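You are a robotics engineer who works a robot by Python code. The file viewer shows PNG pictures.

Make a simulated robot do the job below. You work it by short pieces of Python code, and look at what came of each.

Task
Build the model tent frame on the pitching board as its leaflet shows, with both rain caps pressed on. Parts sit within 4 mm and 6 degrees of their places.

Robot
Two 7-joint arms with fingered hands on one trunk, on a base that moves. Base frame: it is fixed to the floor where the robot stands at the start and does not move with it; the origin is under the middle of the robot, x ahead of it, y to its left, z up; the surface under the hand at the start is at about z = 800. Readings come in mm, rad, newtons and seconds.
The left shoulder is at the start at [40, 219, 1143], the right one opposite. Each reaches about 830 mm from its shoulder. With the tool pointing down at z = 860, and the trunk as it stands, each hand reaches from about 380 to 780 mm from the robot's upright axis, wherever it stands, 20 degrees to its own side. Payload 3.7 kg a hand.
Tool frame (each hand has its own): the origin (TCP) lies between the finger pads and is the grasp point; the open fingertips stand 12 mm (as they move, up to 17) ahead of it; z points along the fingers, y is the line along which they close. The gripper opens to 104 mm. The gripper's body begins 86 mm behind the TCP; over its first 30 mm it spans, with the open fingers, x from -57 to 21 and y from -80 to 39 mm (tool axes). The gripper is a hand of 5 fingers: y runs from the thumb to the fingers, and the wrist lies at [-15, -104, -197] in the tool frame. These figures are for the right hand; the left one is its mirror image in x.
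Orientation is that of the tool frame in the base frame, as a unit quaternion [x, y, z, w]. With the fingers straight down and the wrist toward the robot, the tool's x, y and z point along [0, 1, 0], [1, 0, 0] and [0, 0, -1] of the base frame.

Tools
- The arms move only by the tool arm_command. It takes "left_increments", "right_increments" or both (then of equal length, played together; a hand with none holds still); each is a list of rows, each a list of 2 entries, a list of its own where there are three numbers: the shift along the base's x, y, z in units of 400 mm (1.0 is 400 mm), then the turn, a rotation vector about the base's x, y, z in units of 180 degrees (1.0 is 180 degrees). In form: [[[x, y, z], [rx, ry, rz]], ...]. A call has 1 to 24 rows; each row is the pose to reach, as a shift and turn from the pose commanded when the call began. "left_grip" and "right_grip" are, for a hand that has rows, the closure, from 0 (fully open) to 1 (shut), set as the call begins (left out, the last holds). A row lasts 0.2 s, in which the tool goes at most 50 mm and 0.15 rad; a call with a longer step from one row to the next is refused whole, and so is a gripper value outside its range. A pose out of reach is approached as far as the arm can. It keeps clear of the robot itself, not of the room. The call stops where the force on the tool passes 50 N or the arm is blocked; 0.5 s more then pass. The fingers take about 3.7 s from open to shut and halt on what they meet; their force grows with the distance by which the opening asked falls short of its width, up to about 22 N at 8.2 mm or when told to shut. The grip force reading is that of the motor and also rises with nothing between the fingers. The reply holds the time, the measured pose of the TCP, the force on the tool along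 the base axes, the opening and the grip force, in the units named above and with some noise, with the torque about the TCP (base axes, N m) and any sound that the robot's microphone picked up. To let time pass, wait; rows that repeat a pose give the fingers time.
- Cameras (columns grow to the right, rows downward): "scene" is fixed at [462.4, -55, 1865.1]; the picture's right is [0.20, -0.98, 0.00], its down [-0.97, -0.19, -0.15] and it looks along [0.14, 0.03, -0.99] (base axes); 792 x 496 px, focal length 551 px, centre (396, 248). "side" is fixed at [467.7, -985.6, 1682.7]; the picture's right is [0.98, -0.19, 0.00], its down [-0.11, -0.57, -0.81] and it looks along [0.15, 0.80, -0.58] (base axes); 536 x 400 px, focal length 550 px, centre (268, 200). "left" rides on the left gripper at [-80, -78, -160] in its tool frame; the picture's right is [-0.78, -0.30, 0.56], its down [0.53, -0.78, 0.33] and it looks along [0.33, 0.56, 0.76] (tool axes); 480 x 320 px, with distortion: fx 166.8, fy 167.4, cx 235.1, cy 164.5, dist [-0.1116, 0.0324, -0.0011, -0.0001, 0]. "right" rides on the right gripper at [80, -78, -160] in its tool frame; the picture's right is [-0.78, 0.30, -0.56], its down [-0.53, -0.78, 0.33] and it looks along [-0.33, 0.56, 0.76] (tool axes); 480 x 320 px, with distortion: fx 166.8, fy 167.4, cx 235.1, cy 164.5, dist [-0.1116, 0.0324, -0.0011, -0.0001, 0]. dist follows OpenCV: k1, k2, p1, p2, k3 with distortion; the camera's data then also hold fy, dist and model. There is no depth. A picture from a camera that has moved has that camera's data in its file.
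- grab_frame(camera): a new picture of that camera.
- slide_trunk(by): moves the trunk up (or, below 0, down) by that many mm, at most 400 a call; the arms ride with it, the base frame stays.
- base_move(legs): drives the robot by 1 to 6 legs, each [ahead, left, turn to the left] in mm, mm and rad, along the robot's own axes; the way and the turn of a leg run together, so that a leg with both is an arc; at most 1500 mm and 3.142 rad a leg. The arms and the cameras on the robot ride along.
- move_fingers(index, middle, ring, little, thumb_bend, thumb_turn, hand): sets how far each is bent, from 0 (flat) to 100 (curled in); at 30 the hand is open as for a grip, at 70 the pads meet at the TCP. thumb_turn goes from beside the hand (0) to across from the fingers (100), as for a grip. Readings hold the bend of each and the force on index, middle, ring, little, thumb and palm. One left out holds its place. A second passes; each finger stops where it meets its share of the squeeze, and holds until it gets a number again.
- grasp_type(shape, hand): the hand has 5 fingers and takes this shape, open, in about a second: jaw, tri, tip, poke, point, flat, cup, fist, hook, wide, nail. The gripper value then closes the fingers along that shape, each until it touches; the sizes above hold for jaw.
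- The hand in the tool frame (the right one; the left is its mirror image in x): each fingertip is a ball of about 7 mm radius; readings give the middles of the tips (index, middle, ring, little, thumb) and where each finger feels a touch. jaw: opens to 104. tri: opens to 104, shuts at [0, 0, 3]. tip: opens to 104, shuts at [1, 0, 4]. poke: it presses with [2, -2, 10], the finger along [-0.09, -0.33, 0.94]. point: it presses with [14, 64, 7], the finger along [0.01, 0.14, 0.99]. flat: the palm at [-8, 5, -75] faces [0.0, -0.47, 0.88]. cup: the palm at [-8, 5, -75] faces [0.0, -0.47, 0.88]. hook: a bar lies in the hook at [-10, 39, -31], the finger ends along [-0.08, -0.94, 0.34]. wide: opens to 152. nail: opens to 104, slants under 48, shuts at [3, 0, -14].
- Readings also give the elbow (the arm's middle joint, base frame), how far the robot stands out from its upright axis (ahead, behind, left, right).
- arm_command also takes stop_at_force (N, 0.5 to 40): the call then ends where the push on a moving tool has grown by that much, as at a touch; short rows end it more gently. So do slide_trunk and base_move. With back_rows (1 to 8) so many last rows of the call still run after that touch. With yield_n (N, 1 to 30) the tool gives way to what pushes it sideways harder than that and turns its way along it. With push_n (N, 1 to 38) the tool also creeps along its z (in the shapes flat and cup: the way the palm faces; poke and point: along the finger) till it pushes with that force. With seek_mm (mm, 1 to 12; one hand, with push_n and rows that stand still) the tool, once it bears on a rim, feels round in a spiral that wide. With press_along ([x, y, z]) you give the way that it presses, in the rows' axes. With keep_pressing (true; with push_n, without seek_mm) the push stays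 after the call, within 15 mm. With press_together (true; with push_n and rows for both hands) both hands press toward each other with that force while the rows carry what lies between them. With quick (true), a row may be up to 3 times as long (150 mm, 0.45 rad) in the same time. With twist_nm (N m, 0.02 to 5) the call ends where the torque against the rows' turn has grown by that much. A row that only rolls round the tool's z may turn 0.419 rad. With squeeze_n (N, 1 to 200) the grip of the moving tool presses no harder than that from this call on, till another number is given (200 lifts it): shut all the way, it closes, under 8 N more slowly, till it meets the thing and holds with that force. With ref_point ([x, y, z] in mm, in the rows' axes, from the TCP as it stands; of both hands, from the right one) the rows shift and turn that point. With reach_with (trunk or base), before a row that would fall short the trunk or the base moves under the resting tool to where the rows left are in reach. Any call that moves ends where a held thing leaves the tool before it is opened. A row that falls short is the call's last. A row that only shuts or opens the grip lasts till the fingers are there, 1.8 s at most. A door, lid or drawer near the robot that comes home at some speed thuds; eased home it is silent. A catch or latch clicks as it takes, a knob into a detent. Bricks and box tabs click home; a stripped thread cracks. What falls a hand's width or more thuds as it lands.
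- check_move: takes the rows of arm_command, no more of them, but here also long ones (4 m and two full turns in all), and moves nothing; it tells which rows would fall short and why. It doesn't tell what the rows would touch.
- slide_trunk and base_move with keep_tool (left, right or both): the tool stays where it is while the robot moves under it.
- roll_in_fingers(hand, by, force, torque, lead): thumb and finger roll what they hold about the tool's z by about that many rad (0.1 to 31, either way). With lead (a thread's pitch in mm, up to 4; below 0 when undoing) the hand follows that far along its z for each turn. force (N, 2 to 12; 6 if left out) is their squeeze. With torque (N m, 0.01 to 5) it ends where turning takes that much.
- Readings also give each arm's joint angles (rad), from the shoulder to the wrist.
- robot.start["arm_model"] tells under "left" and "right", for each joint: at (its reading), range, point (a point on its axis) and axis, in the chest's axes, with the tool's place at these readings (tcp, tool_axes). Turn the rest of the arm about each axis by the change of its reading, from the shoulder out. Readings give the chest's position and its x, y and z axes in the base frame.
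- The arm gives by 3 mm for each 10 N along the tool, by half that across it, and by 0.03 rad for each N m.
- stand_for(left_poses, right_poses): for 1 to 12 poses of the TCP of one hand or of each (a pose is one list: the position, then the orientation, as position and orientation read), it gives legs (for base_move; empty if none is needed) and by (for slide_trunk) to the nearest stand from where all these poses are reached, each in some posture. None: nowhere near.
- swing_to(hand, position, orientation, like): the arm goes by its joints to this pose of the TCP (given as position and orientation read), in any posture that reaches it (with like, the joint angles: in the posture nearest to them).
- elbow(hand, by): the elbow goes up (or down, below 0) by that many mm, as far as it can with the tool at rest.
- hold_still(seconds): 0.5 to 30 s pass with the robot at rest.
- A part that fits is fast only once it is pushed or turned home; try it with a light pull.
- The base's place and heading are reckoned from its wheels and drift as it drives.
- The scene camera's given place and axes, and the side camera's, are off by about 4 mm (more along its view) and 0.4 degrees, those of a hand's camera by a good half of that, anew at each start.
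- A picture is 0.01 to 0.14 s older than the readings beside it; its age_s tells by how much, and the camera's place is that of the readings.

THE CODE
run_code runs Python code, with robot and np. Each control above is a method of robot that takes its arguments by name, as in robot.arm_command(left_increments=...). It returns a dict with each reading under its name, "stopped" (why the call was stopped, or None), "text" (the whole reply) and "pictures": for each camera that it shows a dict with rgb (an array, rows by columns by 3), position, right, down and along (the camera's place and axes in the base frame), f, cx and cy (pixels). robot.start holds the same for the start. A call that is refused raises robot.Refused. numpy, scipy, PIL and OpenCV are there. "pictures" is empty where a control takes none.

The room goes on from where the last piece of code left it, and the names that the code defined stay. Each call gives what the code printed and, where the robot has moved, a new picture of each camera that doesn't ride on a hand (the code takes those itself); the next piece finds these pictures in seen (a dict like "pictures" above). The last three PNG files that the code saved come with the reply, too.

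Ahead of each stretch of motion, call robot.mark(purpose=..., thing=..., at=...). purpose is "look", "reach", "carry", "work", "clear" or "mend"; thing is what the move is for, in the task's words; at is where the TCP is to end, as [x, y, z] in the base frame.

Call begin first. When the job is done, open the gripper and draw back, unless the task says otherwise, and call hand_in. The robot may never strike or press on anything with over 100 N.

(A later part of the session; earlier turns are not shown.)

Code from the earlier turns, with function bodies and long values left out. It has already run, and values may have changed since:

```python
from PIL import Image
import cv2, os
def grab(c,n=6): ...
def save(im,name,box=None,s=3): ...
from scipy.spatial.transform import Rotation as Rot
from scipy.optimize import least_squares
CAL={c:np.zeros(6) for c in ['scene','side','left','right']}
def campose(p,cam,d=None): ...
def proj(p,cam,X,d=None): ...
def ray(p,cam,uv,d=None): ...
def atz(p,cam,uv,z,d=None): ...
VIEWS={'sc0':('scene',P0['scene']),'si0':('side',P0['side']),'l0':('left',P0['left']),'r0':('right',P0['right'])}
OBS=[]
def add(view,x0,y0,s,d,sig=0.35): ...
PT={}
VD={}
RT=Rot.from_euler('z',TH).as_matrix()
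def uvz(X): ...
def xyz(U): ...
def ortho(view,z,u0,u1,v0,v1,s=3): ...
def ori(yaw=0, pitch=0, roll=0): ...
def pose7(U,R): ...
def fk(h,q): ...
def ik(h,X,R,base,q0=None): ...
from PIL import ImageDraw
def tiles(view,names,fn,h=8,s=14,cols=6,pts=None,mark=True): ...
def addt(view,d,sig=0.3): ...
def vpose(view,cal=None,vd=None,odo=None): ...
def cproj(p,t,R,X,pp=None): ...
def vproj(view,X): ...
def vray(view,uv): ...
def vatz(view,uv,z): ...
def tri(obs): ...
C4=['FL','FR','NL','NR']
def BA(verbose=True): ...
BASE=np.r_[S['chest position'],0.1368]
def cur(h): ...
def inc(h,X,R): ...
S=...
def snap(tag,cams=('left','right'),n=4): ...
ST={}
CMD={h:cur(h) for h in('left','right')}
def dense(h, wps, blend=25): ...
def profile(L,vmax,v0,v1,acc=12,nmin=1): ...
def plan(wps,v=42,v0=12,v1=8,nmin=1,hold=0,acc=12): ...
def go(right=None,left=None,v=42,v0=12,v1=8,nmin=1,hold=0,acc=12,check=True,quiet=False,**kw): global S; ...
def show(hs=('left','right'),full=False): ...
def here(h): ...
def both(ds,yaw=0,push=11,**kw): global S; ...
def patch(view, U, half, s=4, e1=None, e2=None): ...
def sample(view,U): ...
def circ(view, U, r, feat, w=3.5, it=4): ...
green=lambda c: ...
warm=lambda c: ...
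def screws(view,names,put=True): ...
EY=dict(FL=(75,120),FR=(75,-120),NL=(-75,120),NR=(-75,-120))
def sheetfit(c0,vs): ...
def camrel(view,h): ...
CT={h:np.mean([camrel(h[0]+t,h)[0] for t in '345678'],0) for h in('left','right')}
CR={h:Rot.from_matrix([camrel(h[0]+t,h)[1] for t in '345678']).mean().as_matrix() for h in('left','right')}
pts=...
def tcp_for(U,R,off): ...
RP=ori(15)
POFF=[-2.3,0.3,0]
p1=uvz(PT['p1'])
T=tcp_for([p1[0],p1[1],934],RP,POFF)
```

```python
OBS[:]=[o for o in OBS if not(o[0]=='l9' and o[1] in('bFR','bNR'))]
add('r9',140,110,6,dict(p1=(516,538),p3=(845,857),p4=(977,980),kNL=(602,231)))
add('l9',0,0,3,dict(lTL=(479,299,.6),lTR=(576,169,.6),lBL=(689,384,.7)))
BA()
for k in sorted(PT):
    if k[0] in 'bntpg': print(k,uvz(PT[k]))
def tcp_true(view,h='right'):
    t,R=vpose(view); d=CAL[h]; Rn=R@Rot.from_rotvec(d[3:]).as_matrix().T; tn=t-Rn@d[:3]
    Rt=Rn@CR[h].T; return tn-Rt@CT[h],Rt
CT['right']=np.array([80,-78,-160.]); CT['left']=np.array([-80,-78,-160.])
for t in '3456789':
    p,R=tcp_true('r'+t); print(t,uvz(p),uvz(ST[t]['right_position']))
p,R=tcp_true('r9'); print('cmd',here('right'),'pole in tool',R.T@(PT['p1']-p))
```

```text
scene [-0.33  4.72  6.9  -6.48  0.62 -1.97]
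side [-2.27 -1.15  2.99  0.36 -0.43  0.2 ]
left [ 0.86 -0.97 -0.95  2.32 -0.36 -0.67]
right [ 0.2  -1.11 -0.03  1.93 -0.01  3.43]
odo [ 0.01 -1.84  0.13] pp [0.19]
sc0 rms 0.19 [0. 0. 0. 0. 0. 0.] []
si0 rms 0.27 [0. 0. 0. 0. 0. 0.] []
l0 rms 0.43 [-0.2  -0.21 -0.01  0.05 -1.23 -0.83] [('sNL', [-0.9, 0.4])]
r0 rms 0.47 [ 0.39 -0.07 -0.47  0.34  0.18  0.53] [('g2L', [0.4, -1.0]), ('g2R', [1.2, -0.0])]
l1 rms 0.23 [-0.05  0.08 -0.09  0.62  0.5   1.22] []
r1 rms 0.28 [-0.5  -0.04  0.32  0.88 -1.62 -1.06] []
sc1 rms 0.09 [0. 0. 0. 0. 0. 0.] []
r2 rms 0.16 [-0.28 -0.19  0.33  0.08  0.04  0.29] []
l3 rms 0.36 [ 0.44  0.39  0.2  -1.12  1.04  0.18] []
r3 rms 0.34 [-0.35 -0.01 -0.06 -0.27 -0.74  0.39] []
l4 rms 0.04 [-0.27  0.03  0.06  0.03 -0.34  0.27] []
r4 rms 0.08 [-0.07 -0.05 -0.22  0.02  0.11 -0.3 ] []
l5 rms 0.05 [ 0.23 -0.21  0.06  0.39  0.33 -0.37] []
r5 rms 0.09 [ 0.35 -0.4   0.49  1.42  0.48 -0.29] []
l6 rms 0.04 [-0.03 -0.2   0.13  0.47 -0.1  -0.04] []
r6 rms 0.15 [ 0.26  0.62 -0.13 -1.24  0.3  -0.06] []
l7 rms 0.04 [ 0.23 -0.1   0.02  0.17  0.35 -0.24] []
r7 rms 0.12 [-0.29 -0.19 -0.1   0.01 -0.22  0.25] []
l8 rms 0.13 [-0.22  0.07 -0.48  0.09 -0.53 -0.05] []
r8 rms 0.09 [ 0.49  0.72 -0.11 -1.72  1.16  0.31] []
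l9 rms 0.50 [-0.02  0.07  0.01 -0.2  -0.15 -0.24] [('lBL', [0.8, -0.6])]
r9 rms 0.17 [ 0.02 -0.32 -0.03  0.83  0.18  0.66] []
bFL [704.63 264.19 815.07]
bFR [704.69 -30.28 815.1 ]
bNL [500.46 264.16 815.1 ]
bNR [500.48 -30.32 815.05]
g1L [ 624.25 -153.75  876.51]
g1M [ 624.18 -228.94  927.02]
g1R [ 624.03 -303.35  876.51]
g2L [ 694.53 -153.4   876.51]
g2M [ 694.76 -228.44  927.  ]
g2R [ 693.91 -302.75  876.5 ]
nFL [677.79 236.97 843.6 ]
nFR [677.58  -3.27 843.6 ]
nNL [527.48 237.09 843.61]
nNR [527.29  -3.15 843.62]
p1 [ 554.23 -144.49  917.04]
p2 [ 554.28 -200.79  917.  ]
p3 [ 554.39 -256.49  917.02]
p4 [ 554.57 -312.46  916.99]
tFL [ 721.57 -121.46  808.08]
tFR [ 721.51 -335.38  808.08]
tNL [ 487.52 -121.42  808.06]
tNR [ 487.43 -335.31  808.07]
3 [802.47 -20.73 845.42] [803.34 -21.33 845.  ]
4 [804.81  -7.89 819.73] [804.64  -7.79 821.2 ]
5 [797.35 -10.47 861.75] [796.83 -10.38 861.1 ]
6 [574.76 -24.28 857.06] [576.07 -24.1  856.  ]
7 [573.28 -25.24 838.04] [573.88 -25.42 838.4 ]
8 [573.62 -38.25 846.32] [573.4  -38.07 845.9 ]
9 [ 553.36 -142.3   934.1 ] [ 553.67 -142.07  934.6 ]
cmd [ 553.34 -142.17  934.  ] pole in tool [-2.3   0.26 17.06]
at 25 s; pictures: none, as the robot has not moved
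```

```python
go(right=[([T[0],T[1],901],RP)],v=12,v0=8,v1=6,right_grip=0.72)
go(right=[(here('right'),None)],nmin=1,right_grip=1.0,squeeze_n=12,check=False)
snap('10',('right',))
save((VIEWS['r10'][1]['rgb']/255)**.7*255,'b.png',(170,140,290,250),9)
```

```text
t 26.4 stopped None
right uvz [ 553.3  -144.14  902.8 ] yaw/aboutV/aboutU [14.83 -0.06 -0.1 ] F [ 0.83 -0.61  0.3 ] T [0.02 0.01 0.01] open 26.8 grip 0.0 ff [0.1, 0.1, 0.0, 0.1, 0.1, 0.0]
   tips [[6.0, 22.9, 4.5], [-11.1, 21.4, 3.8], [-26.7, 21.5, 0.0], [-41.7, 24.4, -12.0], [0.6, -20.8, 3.1]] q [1.056, 1.354, -1.178, 2.32, 0.967, -1.079, 0.805]
  >> ["right joints allow a turn about the tool's z of: [1.92, -3.665]"]
t 28.0 stopped None
right uvz [ 553.42 -143.96  902.7 ] yaw/aboutV/aboutU [14.83 -0.06 -0.1 ] F [ 0.94 -0.53 -0.3 ] T [ 0.01 -0.    0.02] open 3.4 grip 8.5 ff [4.2, 3.7, 0.0, 0.0, 6.3, 0.1]
   tips [[5.9, 6.5, 3.1], [-11.3, 9.0, 4.0], [-26.8, 1.4, 1.0], [-43.3, 4.2, -12.0], [0.2, -10.0, 3.2]] q [1.056, 1.354, -1.178, 2.32, 0.965, -1.079, 0.805]
  >> ['left_mean force: [0.01, 0.02, -0.1]', 'right_mean force: [-0.06, -0.02, 0.03]', 'right_touch: [[2.4, 4.8, 3.7], [-8.6, 6.0, 4.1], -, -, [-1.2, -3.9, 3.3]]', "right joints allow a turn about the tool's z of: [1.92, -3.665]"]
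at 28 s; pictures: scene, side, b.png
```

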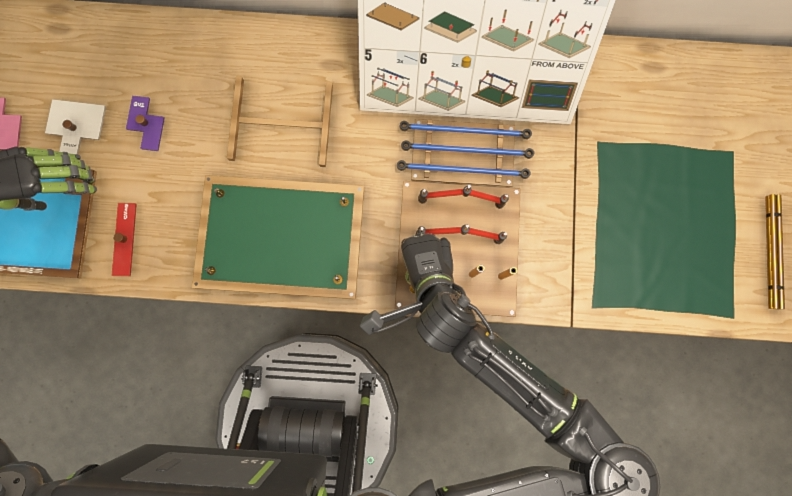

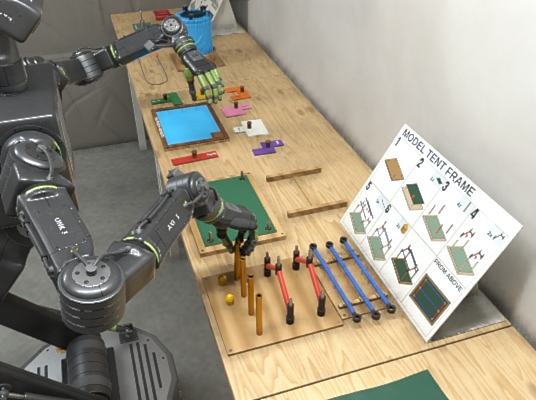

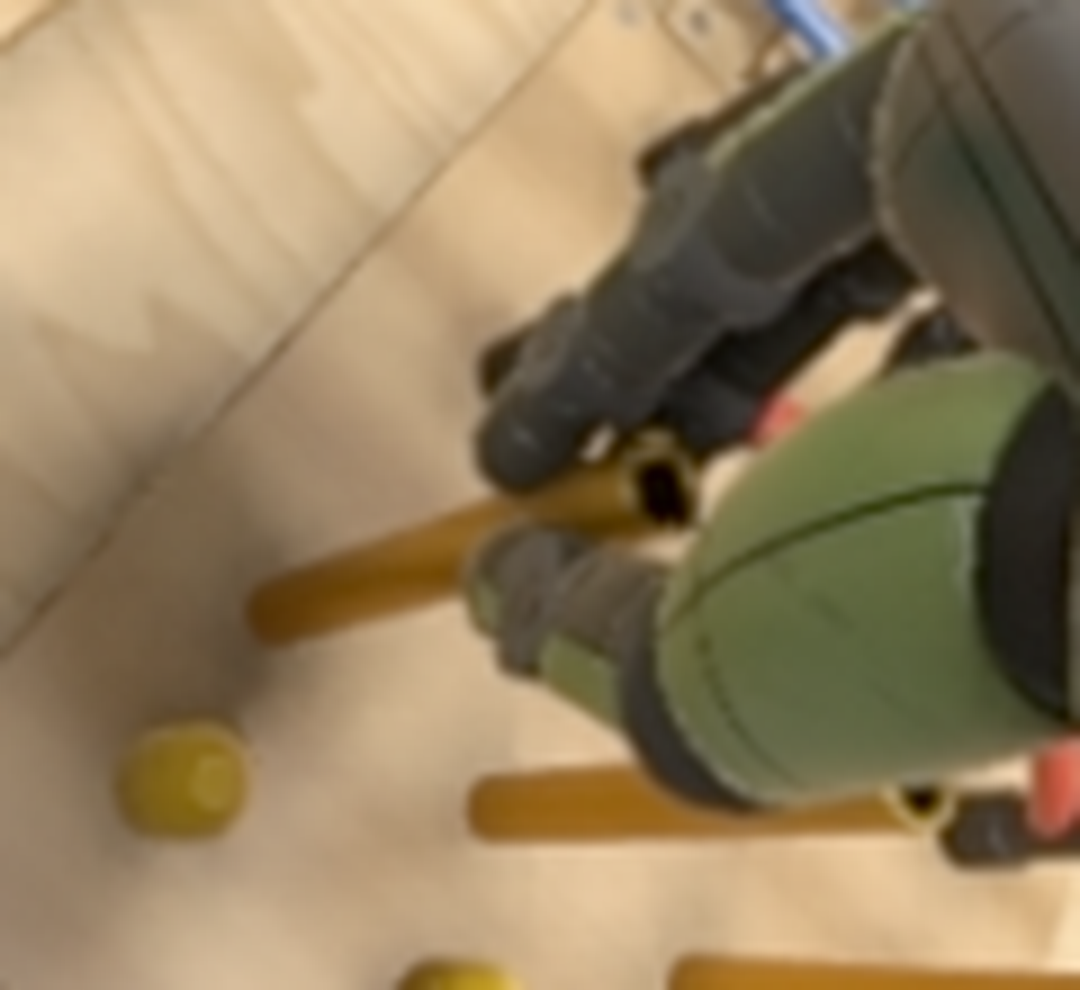

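```python
BC=uvz(np.mean([PT['b'+c] for c in C4],0)); PIN={k:BC[:2]+np.array(EY[k]) for k in C4}; print(PIN)
T2=tcp_for(np.r_[PIN['FL'],945],RP,POFF)
robot.mark(purpose='carry',thing='pole',at=xyz([T2[0],T2[1],912]).tolist())
h0=here('right')
go(right=[(h0+[0,0,38],RP)],v=12,v0=4,v1=10,acc=4)
if S['right_finger forces'][4]>3 and not S['stopped']:
    go(right=[(h0+[0,0,62],RP,15),(T2+[0,0,16],RP,20),(T2,RP)],v=40,v0=10,v1=5,acc=10)
snap('11',('right','left','side','scene'))
save((VIEWS['r11'][1]['rgb']/255)**.7*255,'b.png',(170,140,290,250),9)
save(VIEWS['l11'][1]['rgb'],'a.png',(220,90,360,190),9)
```

```text
{'FL': array([677.57, 236.94]), 'FR': array([677.57,  -3.06]), 'NL': array([527.57, 236.94]), 'NR': array([527.57,  -3.06])}
t 29.5 stopped None
right uvz [ 553.45 -142.25  939.2 ] yaw/aboutV/aboutU [14.83 -0.06 -0.1 ] F [-0.24  0.44 -0.9 ] T [-0.01  0.02 -0.01] open 3.4 grip 10.3 ff [6.2, 6.0, 0.0, 0.0, 8.6, 0.1]
   tips [[5.9, 6.5, 3.1], [-11.2, 10.2, 3.3], [-26.8, 1.4, 1.0], [-43.3, 4.2, -12.0], [0.1, -9.0, 3.4]] q [1.131, 1.356, -1.114, 2.334, 1.087, -1.166, 0.771]
  >> ['right_touch: [[2.2, 3.7, 4.4], [-7.6, 6.9, 4.4], -, -, [-1.0, -4.3, 3.2]]', "right joints allow a turn about the tool's z of: [2.094, -3.665]"]
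t 33.5 stopped None
right uvz [677.81 237.84 943.3 ] yaw/aboutV/aboutU [14.83 -0.03 -0.25] F [ 0.88 -0.22  0.1 ] T [ 0.01 -0.01 -0.02] open 2.7 grip 12.3 ff [7.4, 7.3, 0.0, 0.0, 9.6, 0.0]
   tips [[6.2, 6.0, 4.6], [-11.2, 10.2, 3.3], [-26.8, 1.4, 1.0], [-43.3, 4.2, -12.0], [0.1, -9.0, 3.4]] q [1.389, -0.005, -1.339, 1.407, 0.773, -1.464, 1.086]
  >> ['right_touch: [[0.8, 4.1, 3.7], [-8.5, 6.8, 4.1], -, -, [-0.6, -3.6, 2.5]]', "right joints allow a turn about the tool's z of: [1.047, -1.745]"]
at 34 s; pictures: scene, side, b.png, a.png
```

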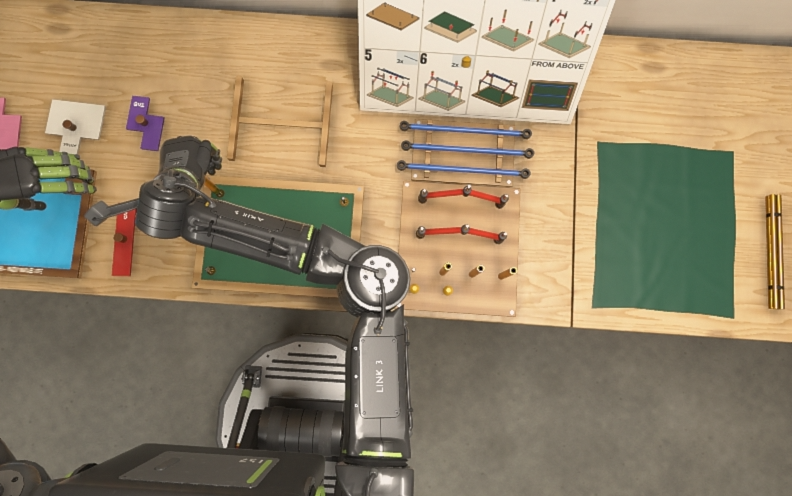

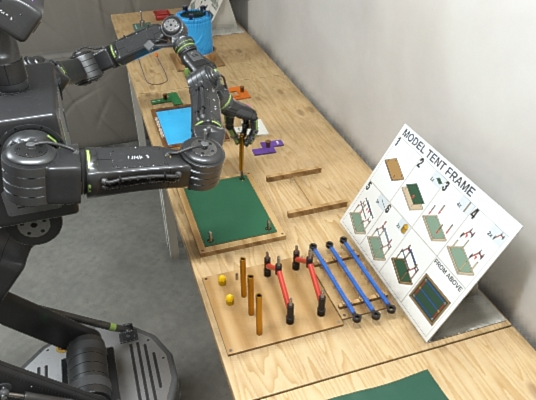

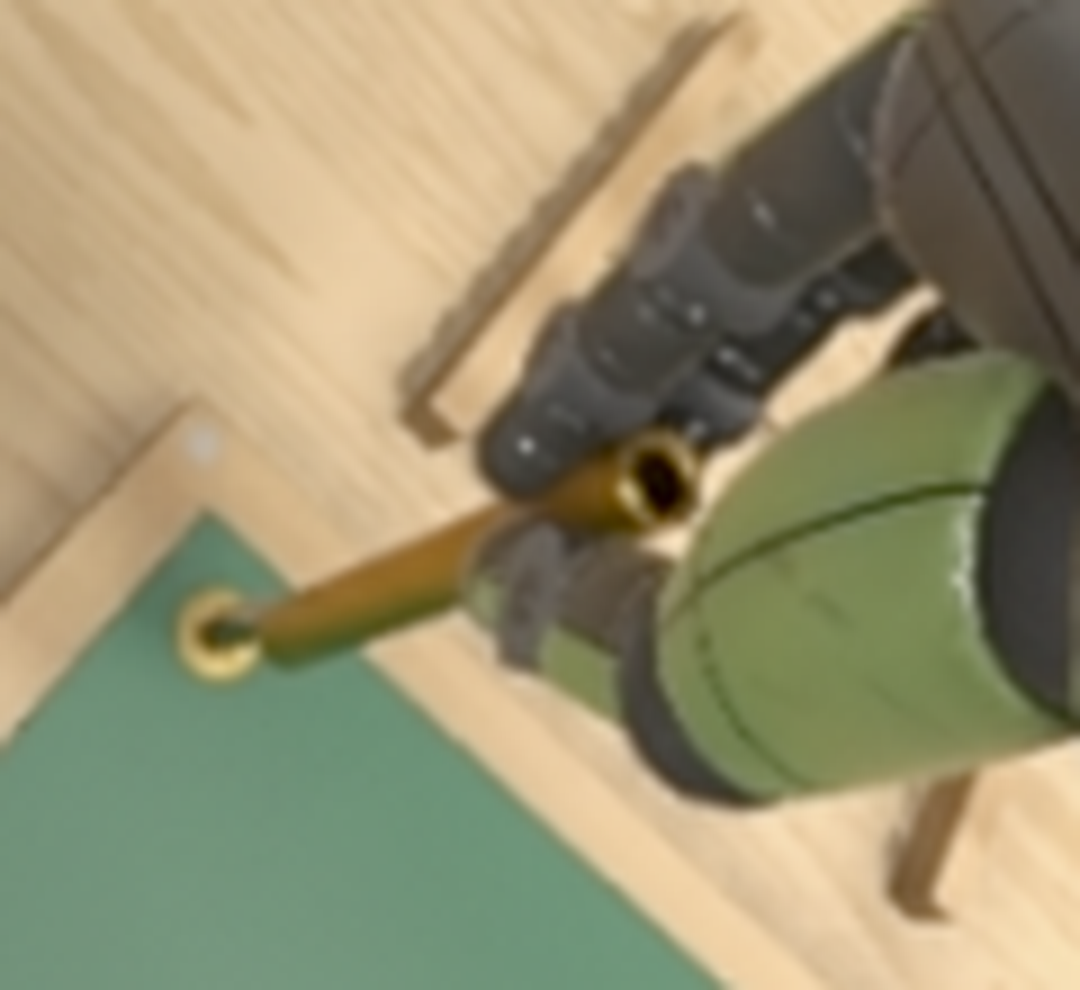

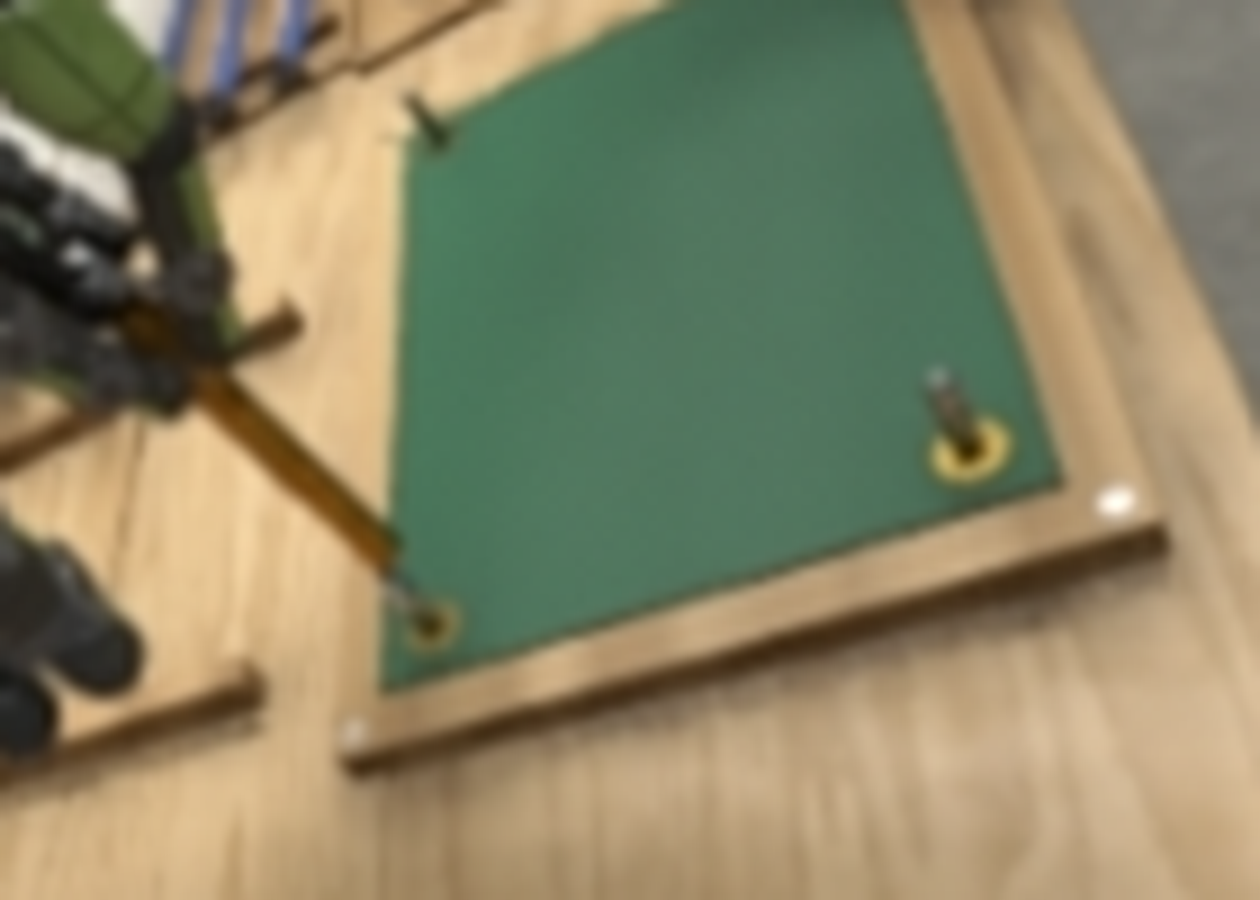

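```python
def vdir(view,U):
    c=uvz(vpose(view)[0]); d=np.r_[np.array(U[:2])-c[:2],0]; d/=np.linalg.norm(d); return d,np.array([-d[1],d[0],0])  # ahead, left
def vview(views,U,z0,z1,fn,half=16,s=8,gam=.7,r=None):
    ims=[]
    for v in views:
        if isinstance(v,tuple): v,Uv=v
        else: Uv=U
        d,l=vdir(v,Uv); a=np.arange(half*s,-half*s-1,-1)/s; z=np.arange(z1*s,z0*s-1,-1)/s
        X=np.r_[Uv[:2],0]+z[:,None,None]*np.array([0,0,1.])+a[None,:,None]*l
        o=vproj(v,xyz(X.reshape(-1,3)))-0.5
        im=cv2.remap(VIEWS[v][1]['rgb'].astype(np.float32),o[:,0].reshape(X.shape[:2]).astype(np.float32),o[:,1].reshape(X.shape[:2]).astype(np.float32),cv2.INTER_CUBIC)
        I=Image.fromarray(((im/255).clip(0,1)**gam*255).astype(np.uint8)); dr=ImageDraw.Draw(I)
        for zz in range(int(np.ceil(z0/10)*10),int(z1),10):
            y=(z1-zz)*s; dr.text((2,y-5),str(zz),fill=(0,255,255))
            for aa in ([0] if r is None else [-r,0,r]): x=(half+aa)*s; dr.ellipse((x-1.5,y-1.5,x+1.5,y+1.5),fill=(255,0,255))
        dr.text((40,2),'%s left=%s'%(v,l[:2].round(2)),fill=(255,255,0)); dr.line((0,0,0,I.height),fill=0); ims.append(np.array(I))
    Image.fromarray(np.hstack(ims)).save(fn)
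def lateral(view,U,z,r,dz=3,rng=7,c0=0):
    # sideways place of an upright cylinder of radius r at height z, by its two outline edges
    d,l=vdir(view,U); a=np.arange(-r-rng-3,r+rng+3.01,.1)+c0; zs=np.linspace(z-dz,z+dz,9)
    X=np.r_[U[:2],0]+zs[:,None,None]*np.array([0,0,1.])+a[None,:,None]*l
    from scipy.ndimage import gaussian_filter1d
    g=np.linalg.norm(gaussian_filter1d(sample(view,X).mean(0),7,axis=0,order=1),axis=1)
    cs=np.arange(-rng,rng,.05)+c0; sc=np.sqrt(np.interp(cs-r,a,g)*np.interp(cs+r,a,g)); i=sc.argmax()
    m=(sc>.7*sc[i])&(abs(cs-cs[i])<2.5); w=sc[m]-.7*sc[i]
    return (cs[m]*w).sum()/w.sum(),sc[i]
def axisfit(U,spec,r,zref):
    A=[];b=[];w=[]
    for v,zs in spec:
        d,l=vdir(v,U); out=[]
        for z in zs:
            c,q=lateral(v,U,z,r); A.append(np.r_[l[:2],l[:2]*(z-zref)/100]); b.append(c); out.append(round(c,1))
        print(v,l[:2],dict(zip(zs,map(float,out))))
    A=np.array(A);b=np.array(b); f=least_squares(lambda x:A@x-b,np.zeros(4),loss='soft_l1',f_scale=.4)
    print('offset at',zref,f.x[:2],'lean per 100',f.x[2:],'res',f.fun.round(1)); return f.x
def regview(view,obs,sp=.55,sr=1.5):
    # correct one hand view from known points: obs = [(X, uv, sigma)]
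    sc=np.array([1,1,1,1e-3,1e-3,1e-3]); p=VIEWS[view][1]
    def f(x): return np.concatenate([(cproj(p,*vpose(view,None,x*sc),X)-uv)/s for X,uv,s in obs]+[x[:3]/sp,x[3:]/sr])
    r=least_squares(f,np.zeros(6),loss='soft_l1',f_scale=2); VD[view]=r.x*sc; print('reg',view,r.x,r.fun[:-6].round(1))
def regs(view,names):
    ob=[]
    for k in names:
        uv0=vproj(view,PT[k])
        if not(6<uv0[0]<474 and 6<uv0[1]<314): continue
        uv,U,r,e=circ(view,uvz(PT[k]),4,warm,3.5)
        if 2.8<r<4.6 and e<.4 and np.linalg.norm(uv-uv0)<2.2: ob.append((PT[k],uv,.2)); print(' ',view,k,(U-uvz(PT[k]))[:2],end='')
    if ob: regview(view,ob)
regs('r11',['bFL','bFR']); regs('l11',['bFL','bNL'])
vview(['r11','l11','sc11','si11'],PIN['FL'],805,935,'a.png',r=6.3)
x=axisfit(PIN['FL'],[('r11',[858,868,890,900]),('l11',[856,866,890,900,915]),('sc11',[858,868,890]),('si11',[858,870,890,910])],6.2,850)
```

```text
r11 bFL [1.15 0.38]  r11 bFR [1.18 2.81]reg r11 [-0.05  0.24 -1.01 -2.58  0.62 -0.32] [-0.9 -0.4  1.2  1. ]
  l11 bFL [ 0.07 -0.42]  l11 bNL [0.33 0.23]reg l11 [ 0.03 -0.03 -0.14 -0.16  0.22 -0.37] [-0.2  0.6  0.2 -0.5]
r11 [0.54 0.84] {858: -3.1, 868: -2.9, 890: -1.8, 900: -1.5}
l11 [0.84 0.54] {856: -4.3, 866: -3.7, 890: -2.0, 900: -1.5, 915: -0.6}
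sc11 [-0.84  0.55] {858: 1.6, 868: 0.2, 890: -0.6}
si11 [-0.97  0.26] {858: 1.9, 870: 1.1, 890: -0.1, 910: -1.2}
offset at 850 [-3.33 -2.24] lean per 100 [6.58 0.12] res [-0.3 -0.2 -0.4 -0.4  0.6  0.6  0.2  0.3  0.2 -0.4  0.3 -0.   0.2  0.3  0.2  0. ]
at 34 s; pictures: a.png
```

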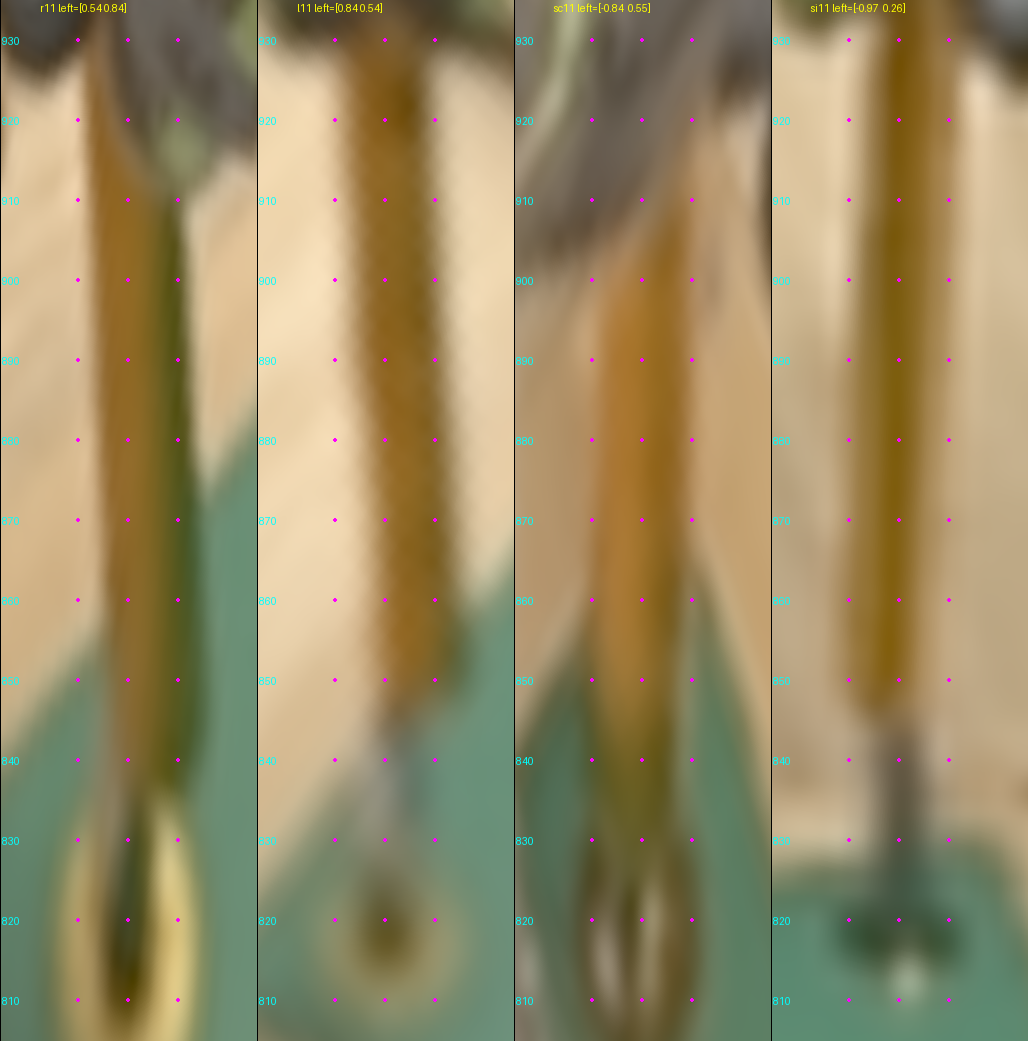

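```python
def correct(B,Bt,lean=(0,0),yaw=0,h='right'):
    # new TCP pose that takes the held point B (table coords) to Bt and undoes the lean (mm per 100) and yaw (deg)
    a=np.r_[np.array(lean)/100.,1]; a/=np.linalg.norm(a); ax=np.cross(a,[0,0,1.])
    Q=Rot.from_euler('z',-np.radians(yaw)).as_matrix()@Rot.from_rotvec(ax).as_matrix()
    return np.array(Bt)+Q@(here(h)-np.array(B)), RT@Q@RT.T@CMD[h][1]
Tn,Rn=correct(np.r_[PIN['FL']+[-3.5,-2.1],851],np.r_[PIN['FL'],849],(6.2,.9))
print(Tn)
go(right=[(Tn,Rn)],v=8,v0=6,v1=5)
snap('12',('right','left','side','scene'))
regs('r12',['bFL']); regs('l12',['bFL','bNL'])
vview(['r12','l12','sc12','si12'],PIN['FL'],805,935,'a.png',r=6.3)
x=axisfit(PIN['FL'],[('r12',[858,868,890,900]),('l12',[856,866,890,900,915]),('sc12',[858,868,890]),('si12',[858,870,890,910])],6.2,850)
```

```text
[674.36 240.34 943.02]
t 34.5 stopped None
right uvz [674.5 239.5 942.3] yaw/aboutV/aboutU [14.94 -3.28 -0.57] F [-1.48  1.    0.  ] T [ 0.    0.01 -0.01] open 2.7 grip 12.1 ff [7.4, 7.3, 0.0, 0.1, 9.4, 0.0]
   tips [[6.2, 6.0, 4.6], [-11.2, 10.2, 3.3], [-26.8, 1.4, 1.0], [-43.3, 4.2, -12.0], [0.1, -9.0, 3.4]] q [1.379, 0.01, -1.361, 1.468, 0.709, -1.459, 1.136]
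  >> ['right_touch: [[2.6, 4.4, 4.0], [-8.3, 7.5, 3.5], -, -, [-0.3, -4.1, 3.0]]', "right joints allow a turn about the tool's z of: [1.047, -1.92]"]
  r12 bFL [1.65 0.12]reg r12 [-0.4   0.55 -0.18 -1.28 -1.   -0.16] [-0.5  0.6]
  l12 bFL [ 1.62 -0.75]  l12 bNL [ 0.96 -1.31]reg l12 [ 0.46  0.22 -0.13 -0.31  1.56  0.65] [ 0.3 -0.4  0.3  0.6]
r12 [0.49 0.87] {858: -0.6, 868: -0.5, 890: -0.4, 900: -0.4}
l12 [0.84 0.54] {856: -0.8, 866: -1.1, 890: -0.7, 900: -0.9, 915: -0.6}
sc12 [-0.84  0.55] {858: 1.8, 868: -0.1, 890: 2.0}
si12 [-0.97  0.26] {858: 0.1, 870: 0.2, 890: 0.4, 910: 0.3}
offset at 850 [-0.61 -0.45] lean per 100 [-0.    0.55] res [-0.  -0.1 -0.1 -0.1  0.   0.4  0.1  0.2  0.  -1.5  0.4 -1.6  0.4  0.3  0.1  0.3]
at 35 s; pictures: scene, side, a.png
```

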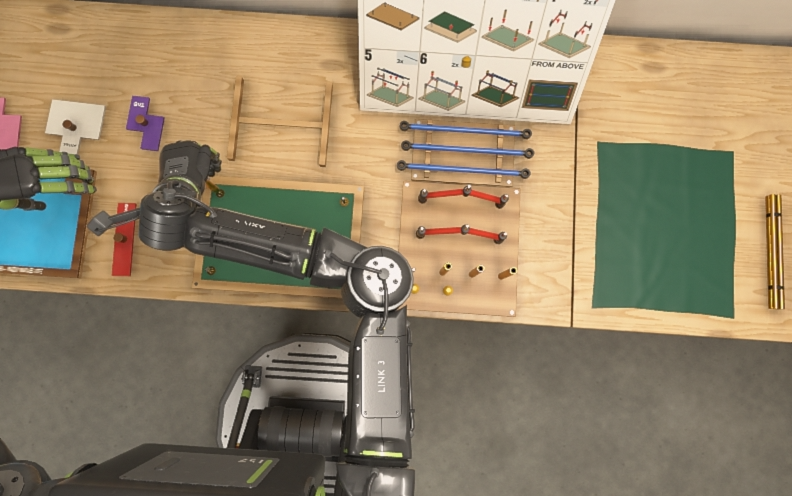

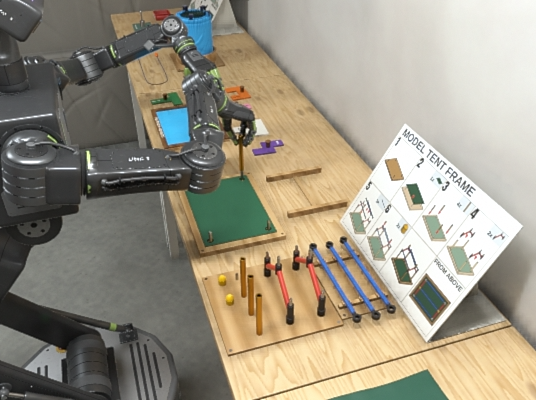

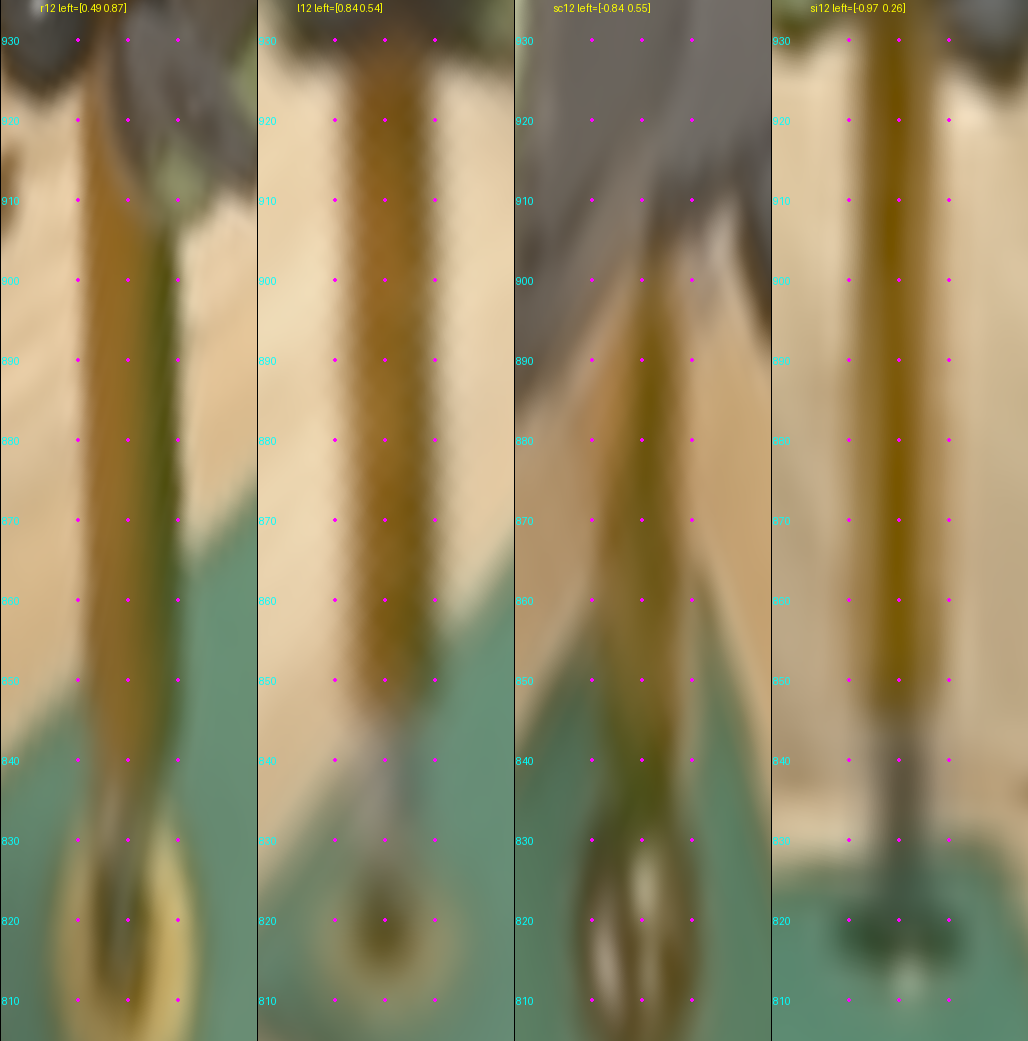

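```python
h0=here('right')+[.7,.5,0]
go(right=[(h0+[0,0,-3],None,2),(h0+[0,0,-34],None)],v=4,v0=3,v1=2,acc=1,stop_at_force=4)
snap('13',('right','left','side','scene'))
regs('r13',['bFL']); regs('l13',['bFL','bNL'])
vview(['r13','l13','sc13','si13'],PIN['FL'],805,935,'a.png',r=6.3,s=6)
```

```text
t 37.0 stopped None
right uvz [675.81 238.72 911.6 ] yaw/aboutV/aboutU [14.94 -3.37 -0.51] F [-0.15 -0.38  2.8 ] T [-0.01  0.    0.01] open 4.6 grip 12.4 ff [5.2, 6.0, 0.1, 0.0, 7.9, 0.0]
   tips [[7.1, 5.5, 2.5], [-10.1, 9.3, 2.9], [-26.8, 1.4, 1.0], [-43.3, 4.2, -12.0], [0.2, -10.4, 2.5]] q [1.323, 0.016, -1.395, 1.457, 0.656, -1.415, 1.148]
  >> ['right_touch: [[1.8, 2.9, 2.8], [-6.4, 6.0, 3.7], -, -, [-0.8, -5.2, 3.2]]', "right joints allow a turn about the tool's z of: [1.047, -1.92]"]
  r13 bFL [1.14 0.39]reg r13 [-0.19  0.53 -0.11 -1.08 -0.43 -0.17] [-0.2  0.6]
  l13 bFL [ 1.3 -0.8]  l13 bNL [ 0.93 -1.2 ]reg l13 [ 0.39  0.21 -0.19 -0.38  1.37  0.55] [ 0.1 -0.2  0.5  0.4]
at 37 s; pictures: scene, side, a.png
```

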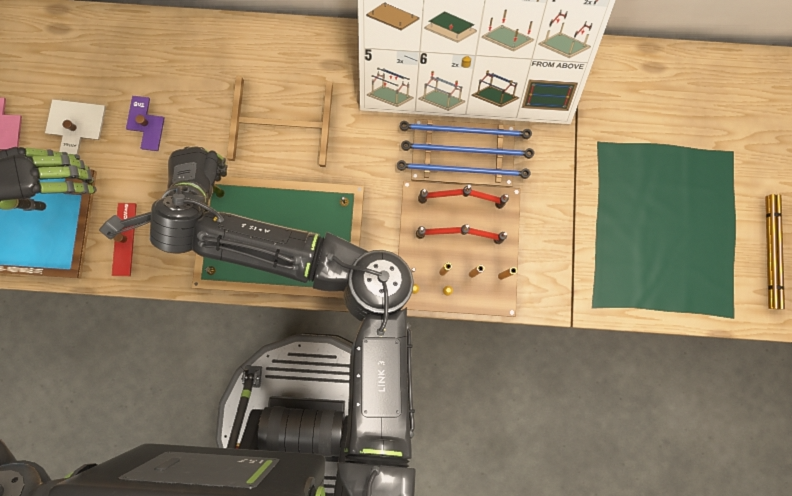

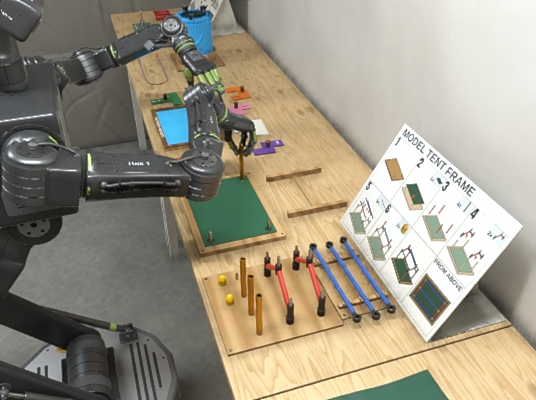

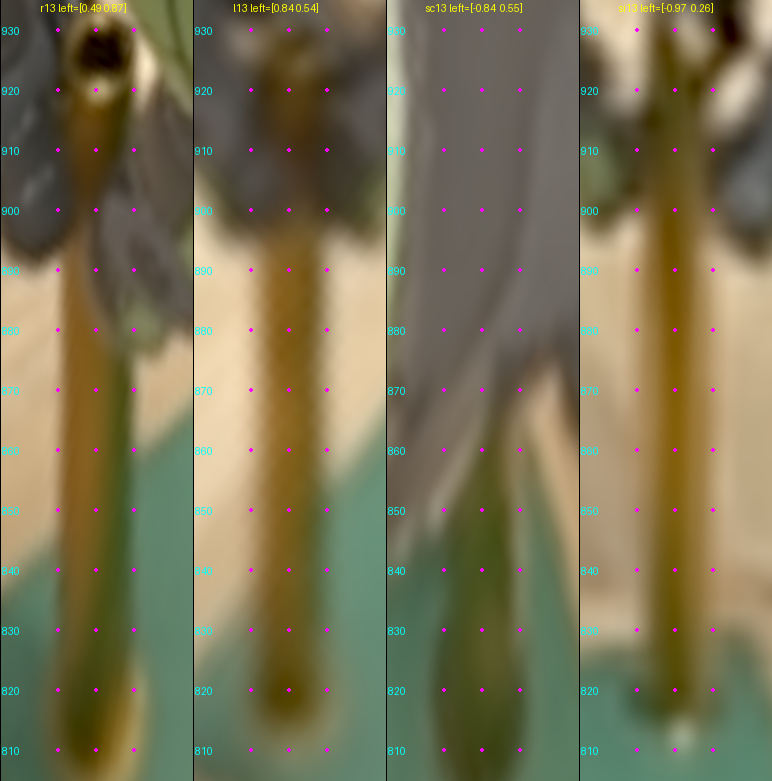

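```python
POFF=[-3.0,1.6,0]
def release(thing,g=0.72):
    robot.mark(purpose='clear',thing=thing,at=xyz(here('right')+[0,0,40]).tolist())
    go(right=[(here('right'),None)],nmin=1,right_grip=g,check=False,quiet=True)
def reach_pole(k):
    p=uvz(PT[k]); T=tcp_for([p[0],p[1],901],RP,POFF); h0=here('right')
    robot.mark(purpose='reach',thing='pole',at=xyz(T).tolist())
    go(right=[([h0[0],h0[1],968],None,25),([T[0],T[1],958],RP,22),([T[0],T[1],930],RP)],v=45,v0=10,v1=7)
release('pole'); reach_pole('p2')
snap('14',('right','left','side','scene'))
regs('r14',['bNR','bFR','tNL','tFL','tNR']); regs('l14',['bFL','bNL'])
p,R=tcp_true('r14'); print('cmd',here('right'),'pole in tool',R.T@(PT['p2']-p))
x=axisfit(PIN['FL'],[('l14',[835,856,890,900,915]),('sc14',[858,868,890,910]),('si14',[840,858,870,890,910])],6.2,927)
save((VIEWS['r14'][1]['rgb']/255)**.7*255,'b.png',(150,130,310,290),6)
```

```text
>> ['left_mean force: [0.0, 0.08, 0.16]', 'right_mean force: [-0.02, 0.15, 0.99]', "right joints allow a turn about the tool's z of: [1.047, -1.92]"]
t 42.4 stopped None
right uvz [ 552.6  -200.04  930.6 ] yaw/aboutV/aboutU [14.83 -0.1   0.06] F [-0.01 -0.1   0.9 ] T [-0.03 -0.01 -0.02] open 29.7 grip 0.0 ff [0.1, 0.1, 0.0, 0.0, 0.1, 0.0]
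   tips [[5.8, 22.4, 3.6], [-10.9, 22.2, 4.3], [-27.6, 22.3, 0.8], [-43.5, 24.0, -12.0], [0.4, -23.3, 2.4]] q [1.112, 1.531, -1.157, 2.258, 1.194, -0.979, 0.574]
  >> ["right joints allow a turn about the tool's z of: [2.269, -3.491]"]
  r14 bNR [-0.24  0.53]  r14 bFR [-0.75  0.54]  r14 tNL [-0.23  0.6 ]  r14 tFL [-0.8   1.02]  r14 tNR [-0.11  0.81]reg r14 [ 0.4   0.19 -0.09 -0.25  1.07  0.23] [-0.2  0.2  0.2 -0.3  0.   0.1  0.7  0.3 -0.1 -0. ]
  l14 bFL [ 0.46 -0.38]  l14 bNL [ 0.3  -0.86]reg l14 [ 0.16  0.18 -0.07 -0.28  0.51  0.52] [-0.  -0.3  0.2  0.4]
cmd [ 551.96 -198.31  930.  ] pole in tool [-1.02  2.65 14.08]
l14 [0.84 0.54] {835: 0.4, 856: 0.5, 890: 0.4, 900: 0.1, 915: 0.2}
sc14 [-0.84  0.55] {858: 1.5, 868: -0.1, 890: 0.2, 910: 0.1}
si14 [-0.97  0.26] {840: -0.4, 858: -0.4, 870: -0.1, 890: 0.0, 910: -0.1}
offset at 927 [-0.01  0.26] lean per 100 [-0.44 -0.16] res [ 0.1 -0.  -0.1  0.1  0.  -1.6  0.1 -0.1  0.   0.2  0.2  0.  -0.1  0.1]
at 42 s; pictures: scene, side, b.png
```

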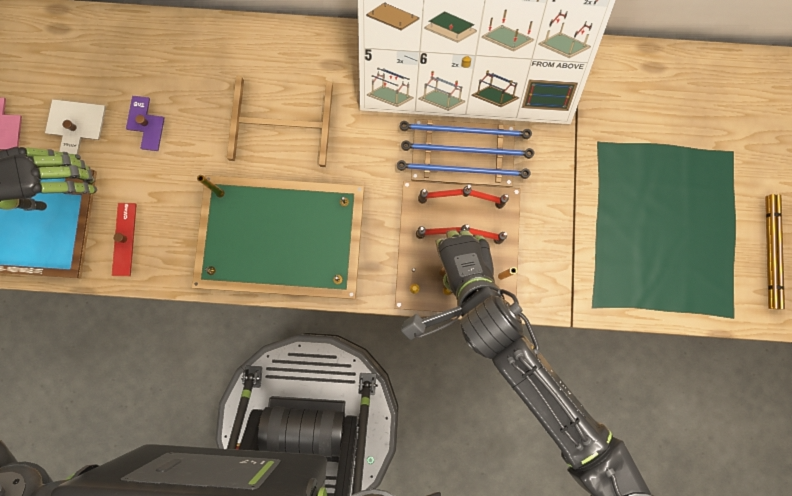

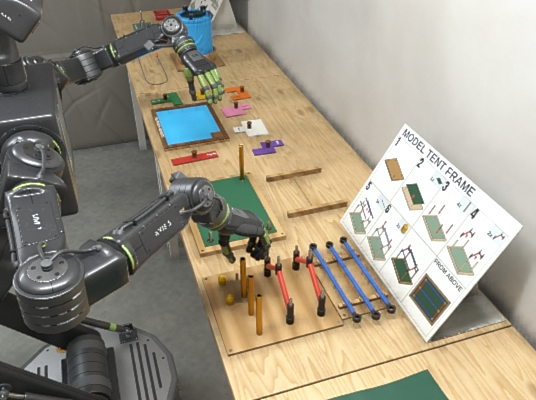

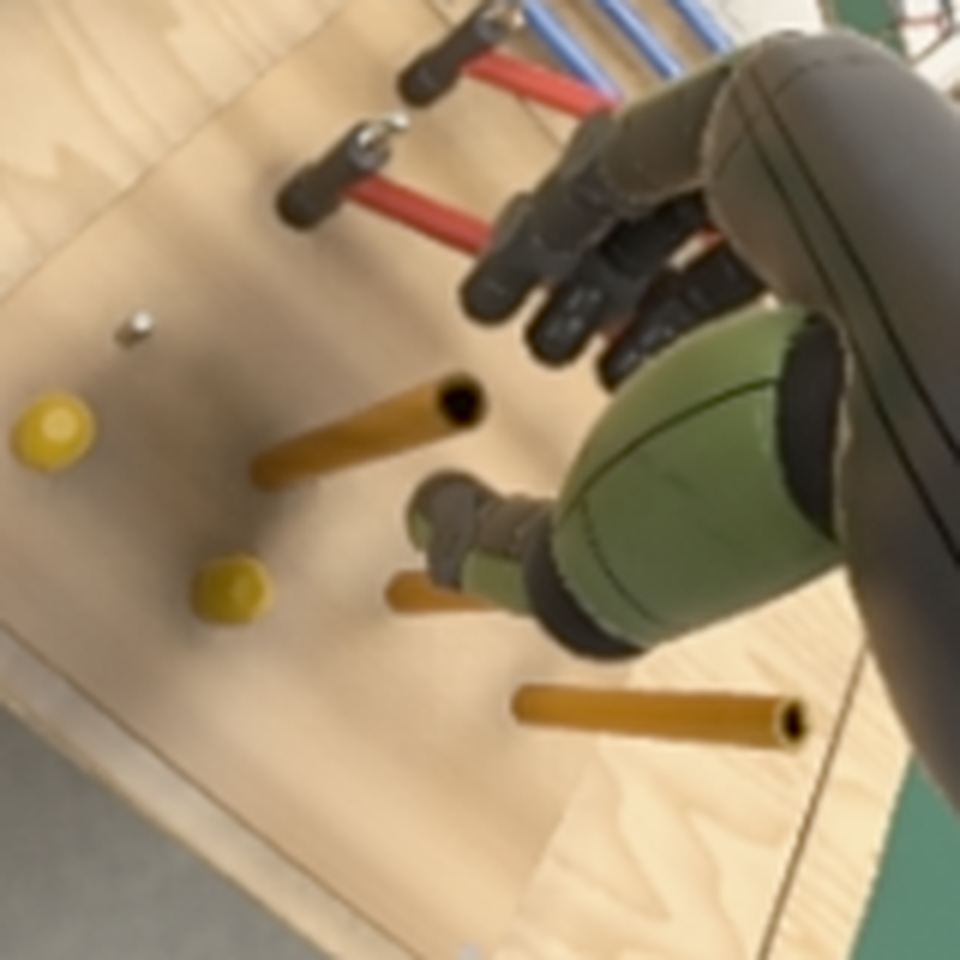

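```python
CMD['right']=(CMD['right'][0]+xyz([.4,-1.2,0]),CMD['right'][1])
def grip_pole(k):
    p=uvz(PT[k]); T=tcp_for([p[0],p[1],901],RP,POFF)
    go(right=[(T,RP)],v=12,v0=8,v1=6)
    go(right=[(here('right'),None)],nmin=1,right_grip=1.0,squeeze_n=11,check=False)
    return S['right_finger forces'][4]>2 and min(S['right_finger forces'][:2])>1
def carry_pole(k,R=None,via=None):
    R=RP if R is None else R
    T2=tcp_for(np.r_[PIN[k],853],R,np.array(POFF)+[0,0,93]); h0=here('right')
    robot.mark(purpose='carry',thing='pole',at=xyz([T2[0],T2[1],912]).tolist())
    go(right=[(h0+[0,0,62],RP,25)]+(via or [])+[(T2+[0,0,16],R,20),(T2,R)],v=40,v0=6,v1=5,acc=7)
if grip_pole('p2'): carry_pole('NL')
snap('15',('right','left','side','scene'))
regs('r15',['bFL','bNL']); regs('l15',['bFL','bNL'])
vview(['r15','l15','sc15','si15'],PIN['NL'],805,965,'a.png',r=6.3,s=6)
x=axisfit(PIN['NL'],[('r15',[860,870,890,900]),('l15',[860,870,890,900,915]),('sc15',[860,870,890]),('si15',[860,870,890,910])],6.2,853)
save((VIEWS['r15'][1]['rgb']/255)**.7*255,'b.png',(170,140,290,250),9)
```

```text
t 43.5 stopped None
right uvz [ 553.08 -197.18  901.1 ] yaw/aboutV/aboutU [14.83 -0.1   0.06] F [ 0.02 -0.61  0.3 ] T [ 0.02 -0.02  0.01] open 29.7 grip 0.0 ff [0.0, 0.0, 0.0, 0.0, 0.0, 0.0]
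   tips [[5.8, 22.4, 3.6], [-10.9, 22.2, 4.3], [-27.6, 22.3, 0.8], [-43.5, 24.0, -12.0], [0.4, -23.3, 2.4]] q [1.049, 1.511, -1.201, 2.251, 1.091, -0.913, 0.623]
  >> ["right joints allow a turn about the tool's z of: [2.094, -3.491]"]
t 45.2 stopped None
right uvz [ 553.08 -197.18  900.9 ] yaw/aboutV/aboutU [14.83 -0.1   0.06] F [-0.48 -0.54  1.6 ] T [ 0.01 -0.03  0.01] open 3.3 grip 7.7 ff [3.1, 4.0, 0.1, 0.0, 6.3, 0.0]
   tips [[5.8, 7.5, 3.9], [-12.3, 8.5, 3.8], [-27.7, 2.4, 0.2], [-43.2, 4.2, -12.5], [1.2, -9.9, 2.3]] q [1.049, 1.513, -1.203, 2.251, 1.089, -0.911, 0.625]
  >> ['left_mean force: [-0.15, 0.06, 0.05]', 'right_mean force: [0.04, 0.11, 0.19]', 'right_touch: [[2.1, 4.9, 4.3], [-7.7, 4.9, 3.9], -, -, [-0.9, -5.2, 2.6]]', "right joints allow a turn about the tool's z of: [2.094, -3.491]"]
t 49.7 stopped None
right uvz [526.64 240.56 945.5 ] yaw/aboutV/aboutU [14.83 -0.1   0.06] F [ 0.7   0.71 -0.3 ] T [-0.01  0.01  0.02] open 2.9 grip 11.0 ff [4.6, 7.3, 0.0, 0.0, 9.9, 0.0]
   tips [[6.0, 6.4, 4.1], [-12.3, 8.5, 3.8], [-27.7, 2.4, 0.2], [-42.1, 3.1, -12.5], [0.6, -9.3, 3.1]] q [1.468, 0.002, -1.484, 1.918, 0.848, -1.712, 1.566]
  >> ['right_touch: [[2.7, 3.6, 4.2], [-7.9, 5.3, 4.0], -, -, [-1.0, -5.4, 2.2]]', "right joints allow a turn about the tool's z of: [1.396, -3.316]"]
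  r15 bFL [1.45 0.81]  r15 bNL [1.91 0.38]reg r15 [-0.31  0.78 -0.55 -1.75 -0.56  0.07] [ 0.8 -0.1 -1.   0.9]
  l15 bFL [ 1.18 -2.12]  l15 bNL [ 0.98 -2.22]reg l15 [ 0.4   0.57 -0.35 -1.44  1.45  0.81] [-0.3  0.4  0.9  0.4]
r15 [0.54 0.84] {860: 0.2, 870: 0.4, 890: 0.4, 900: 0.4}
l15 [1.   0.09] {860: -5.3, 870: -4.6, 890: -3.7, 900: -2.9, 915: -1.8}
sc15 [-0.98  0.22] {860: 6.6, 870: -0.8, 890: 5.6}
si15 [-0.99  0.15] {860: -6.7, 870: -4.8, 890: -5.6, 910: -1.6}
offset at 853 [-5.36  3.59] lean per 100 [ 5.68 -3.17] res [ 0.  -0.2 -0.1 -0.1  0.7  0.5  0.6  0.4  0.1 -1.   5.8 -1.9 12.1  9.6  9.2  3.9]
at 50 s; pictures: scene, side, a.png, b.png
```

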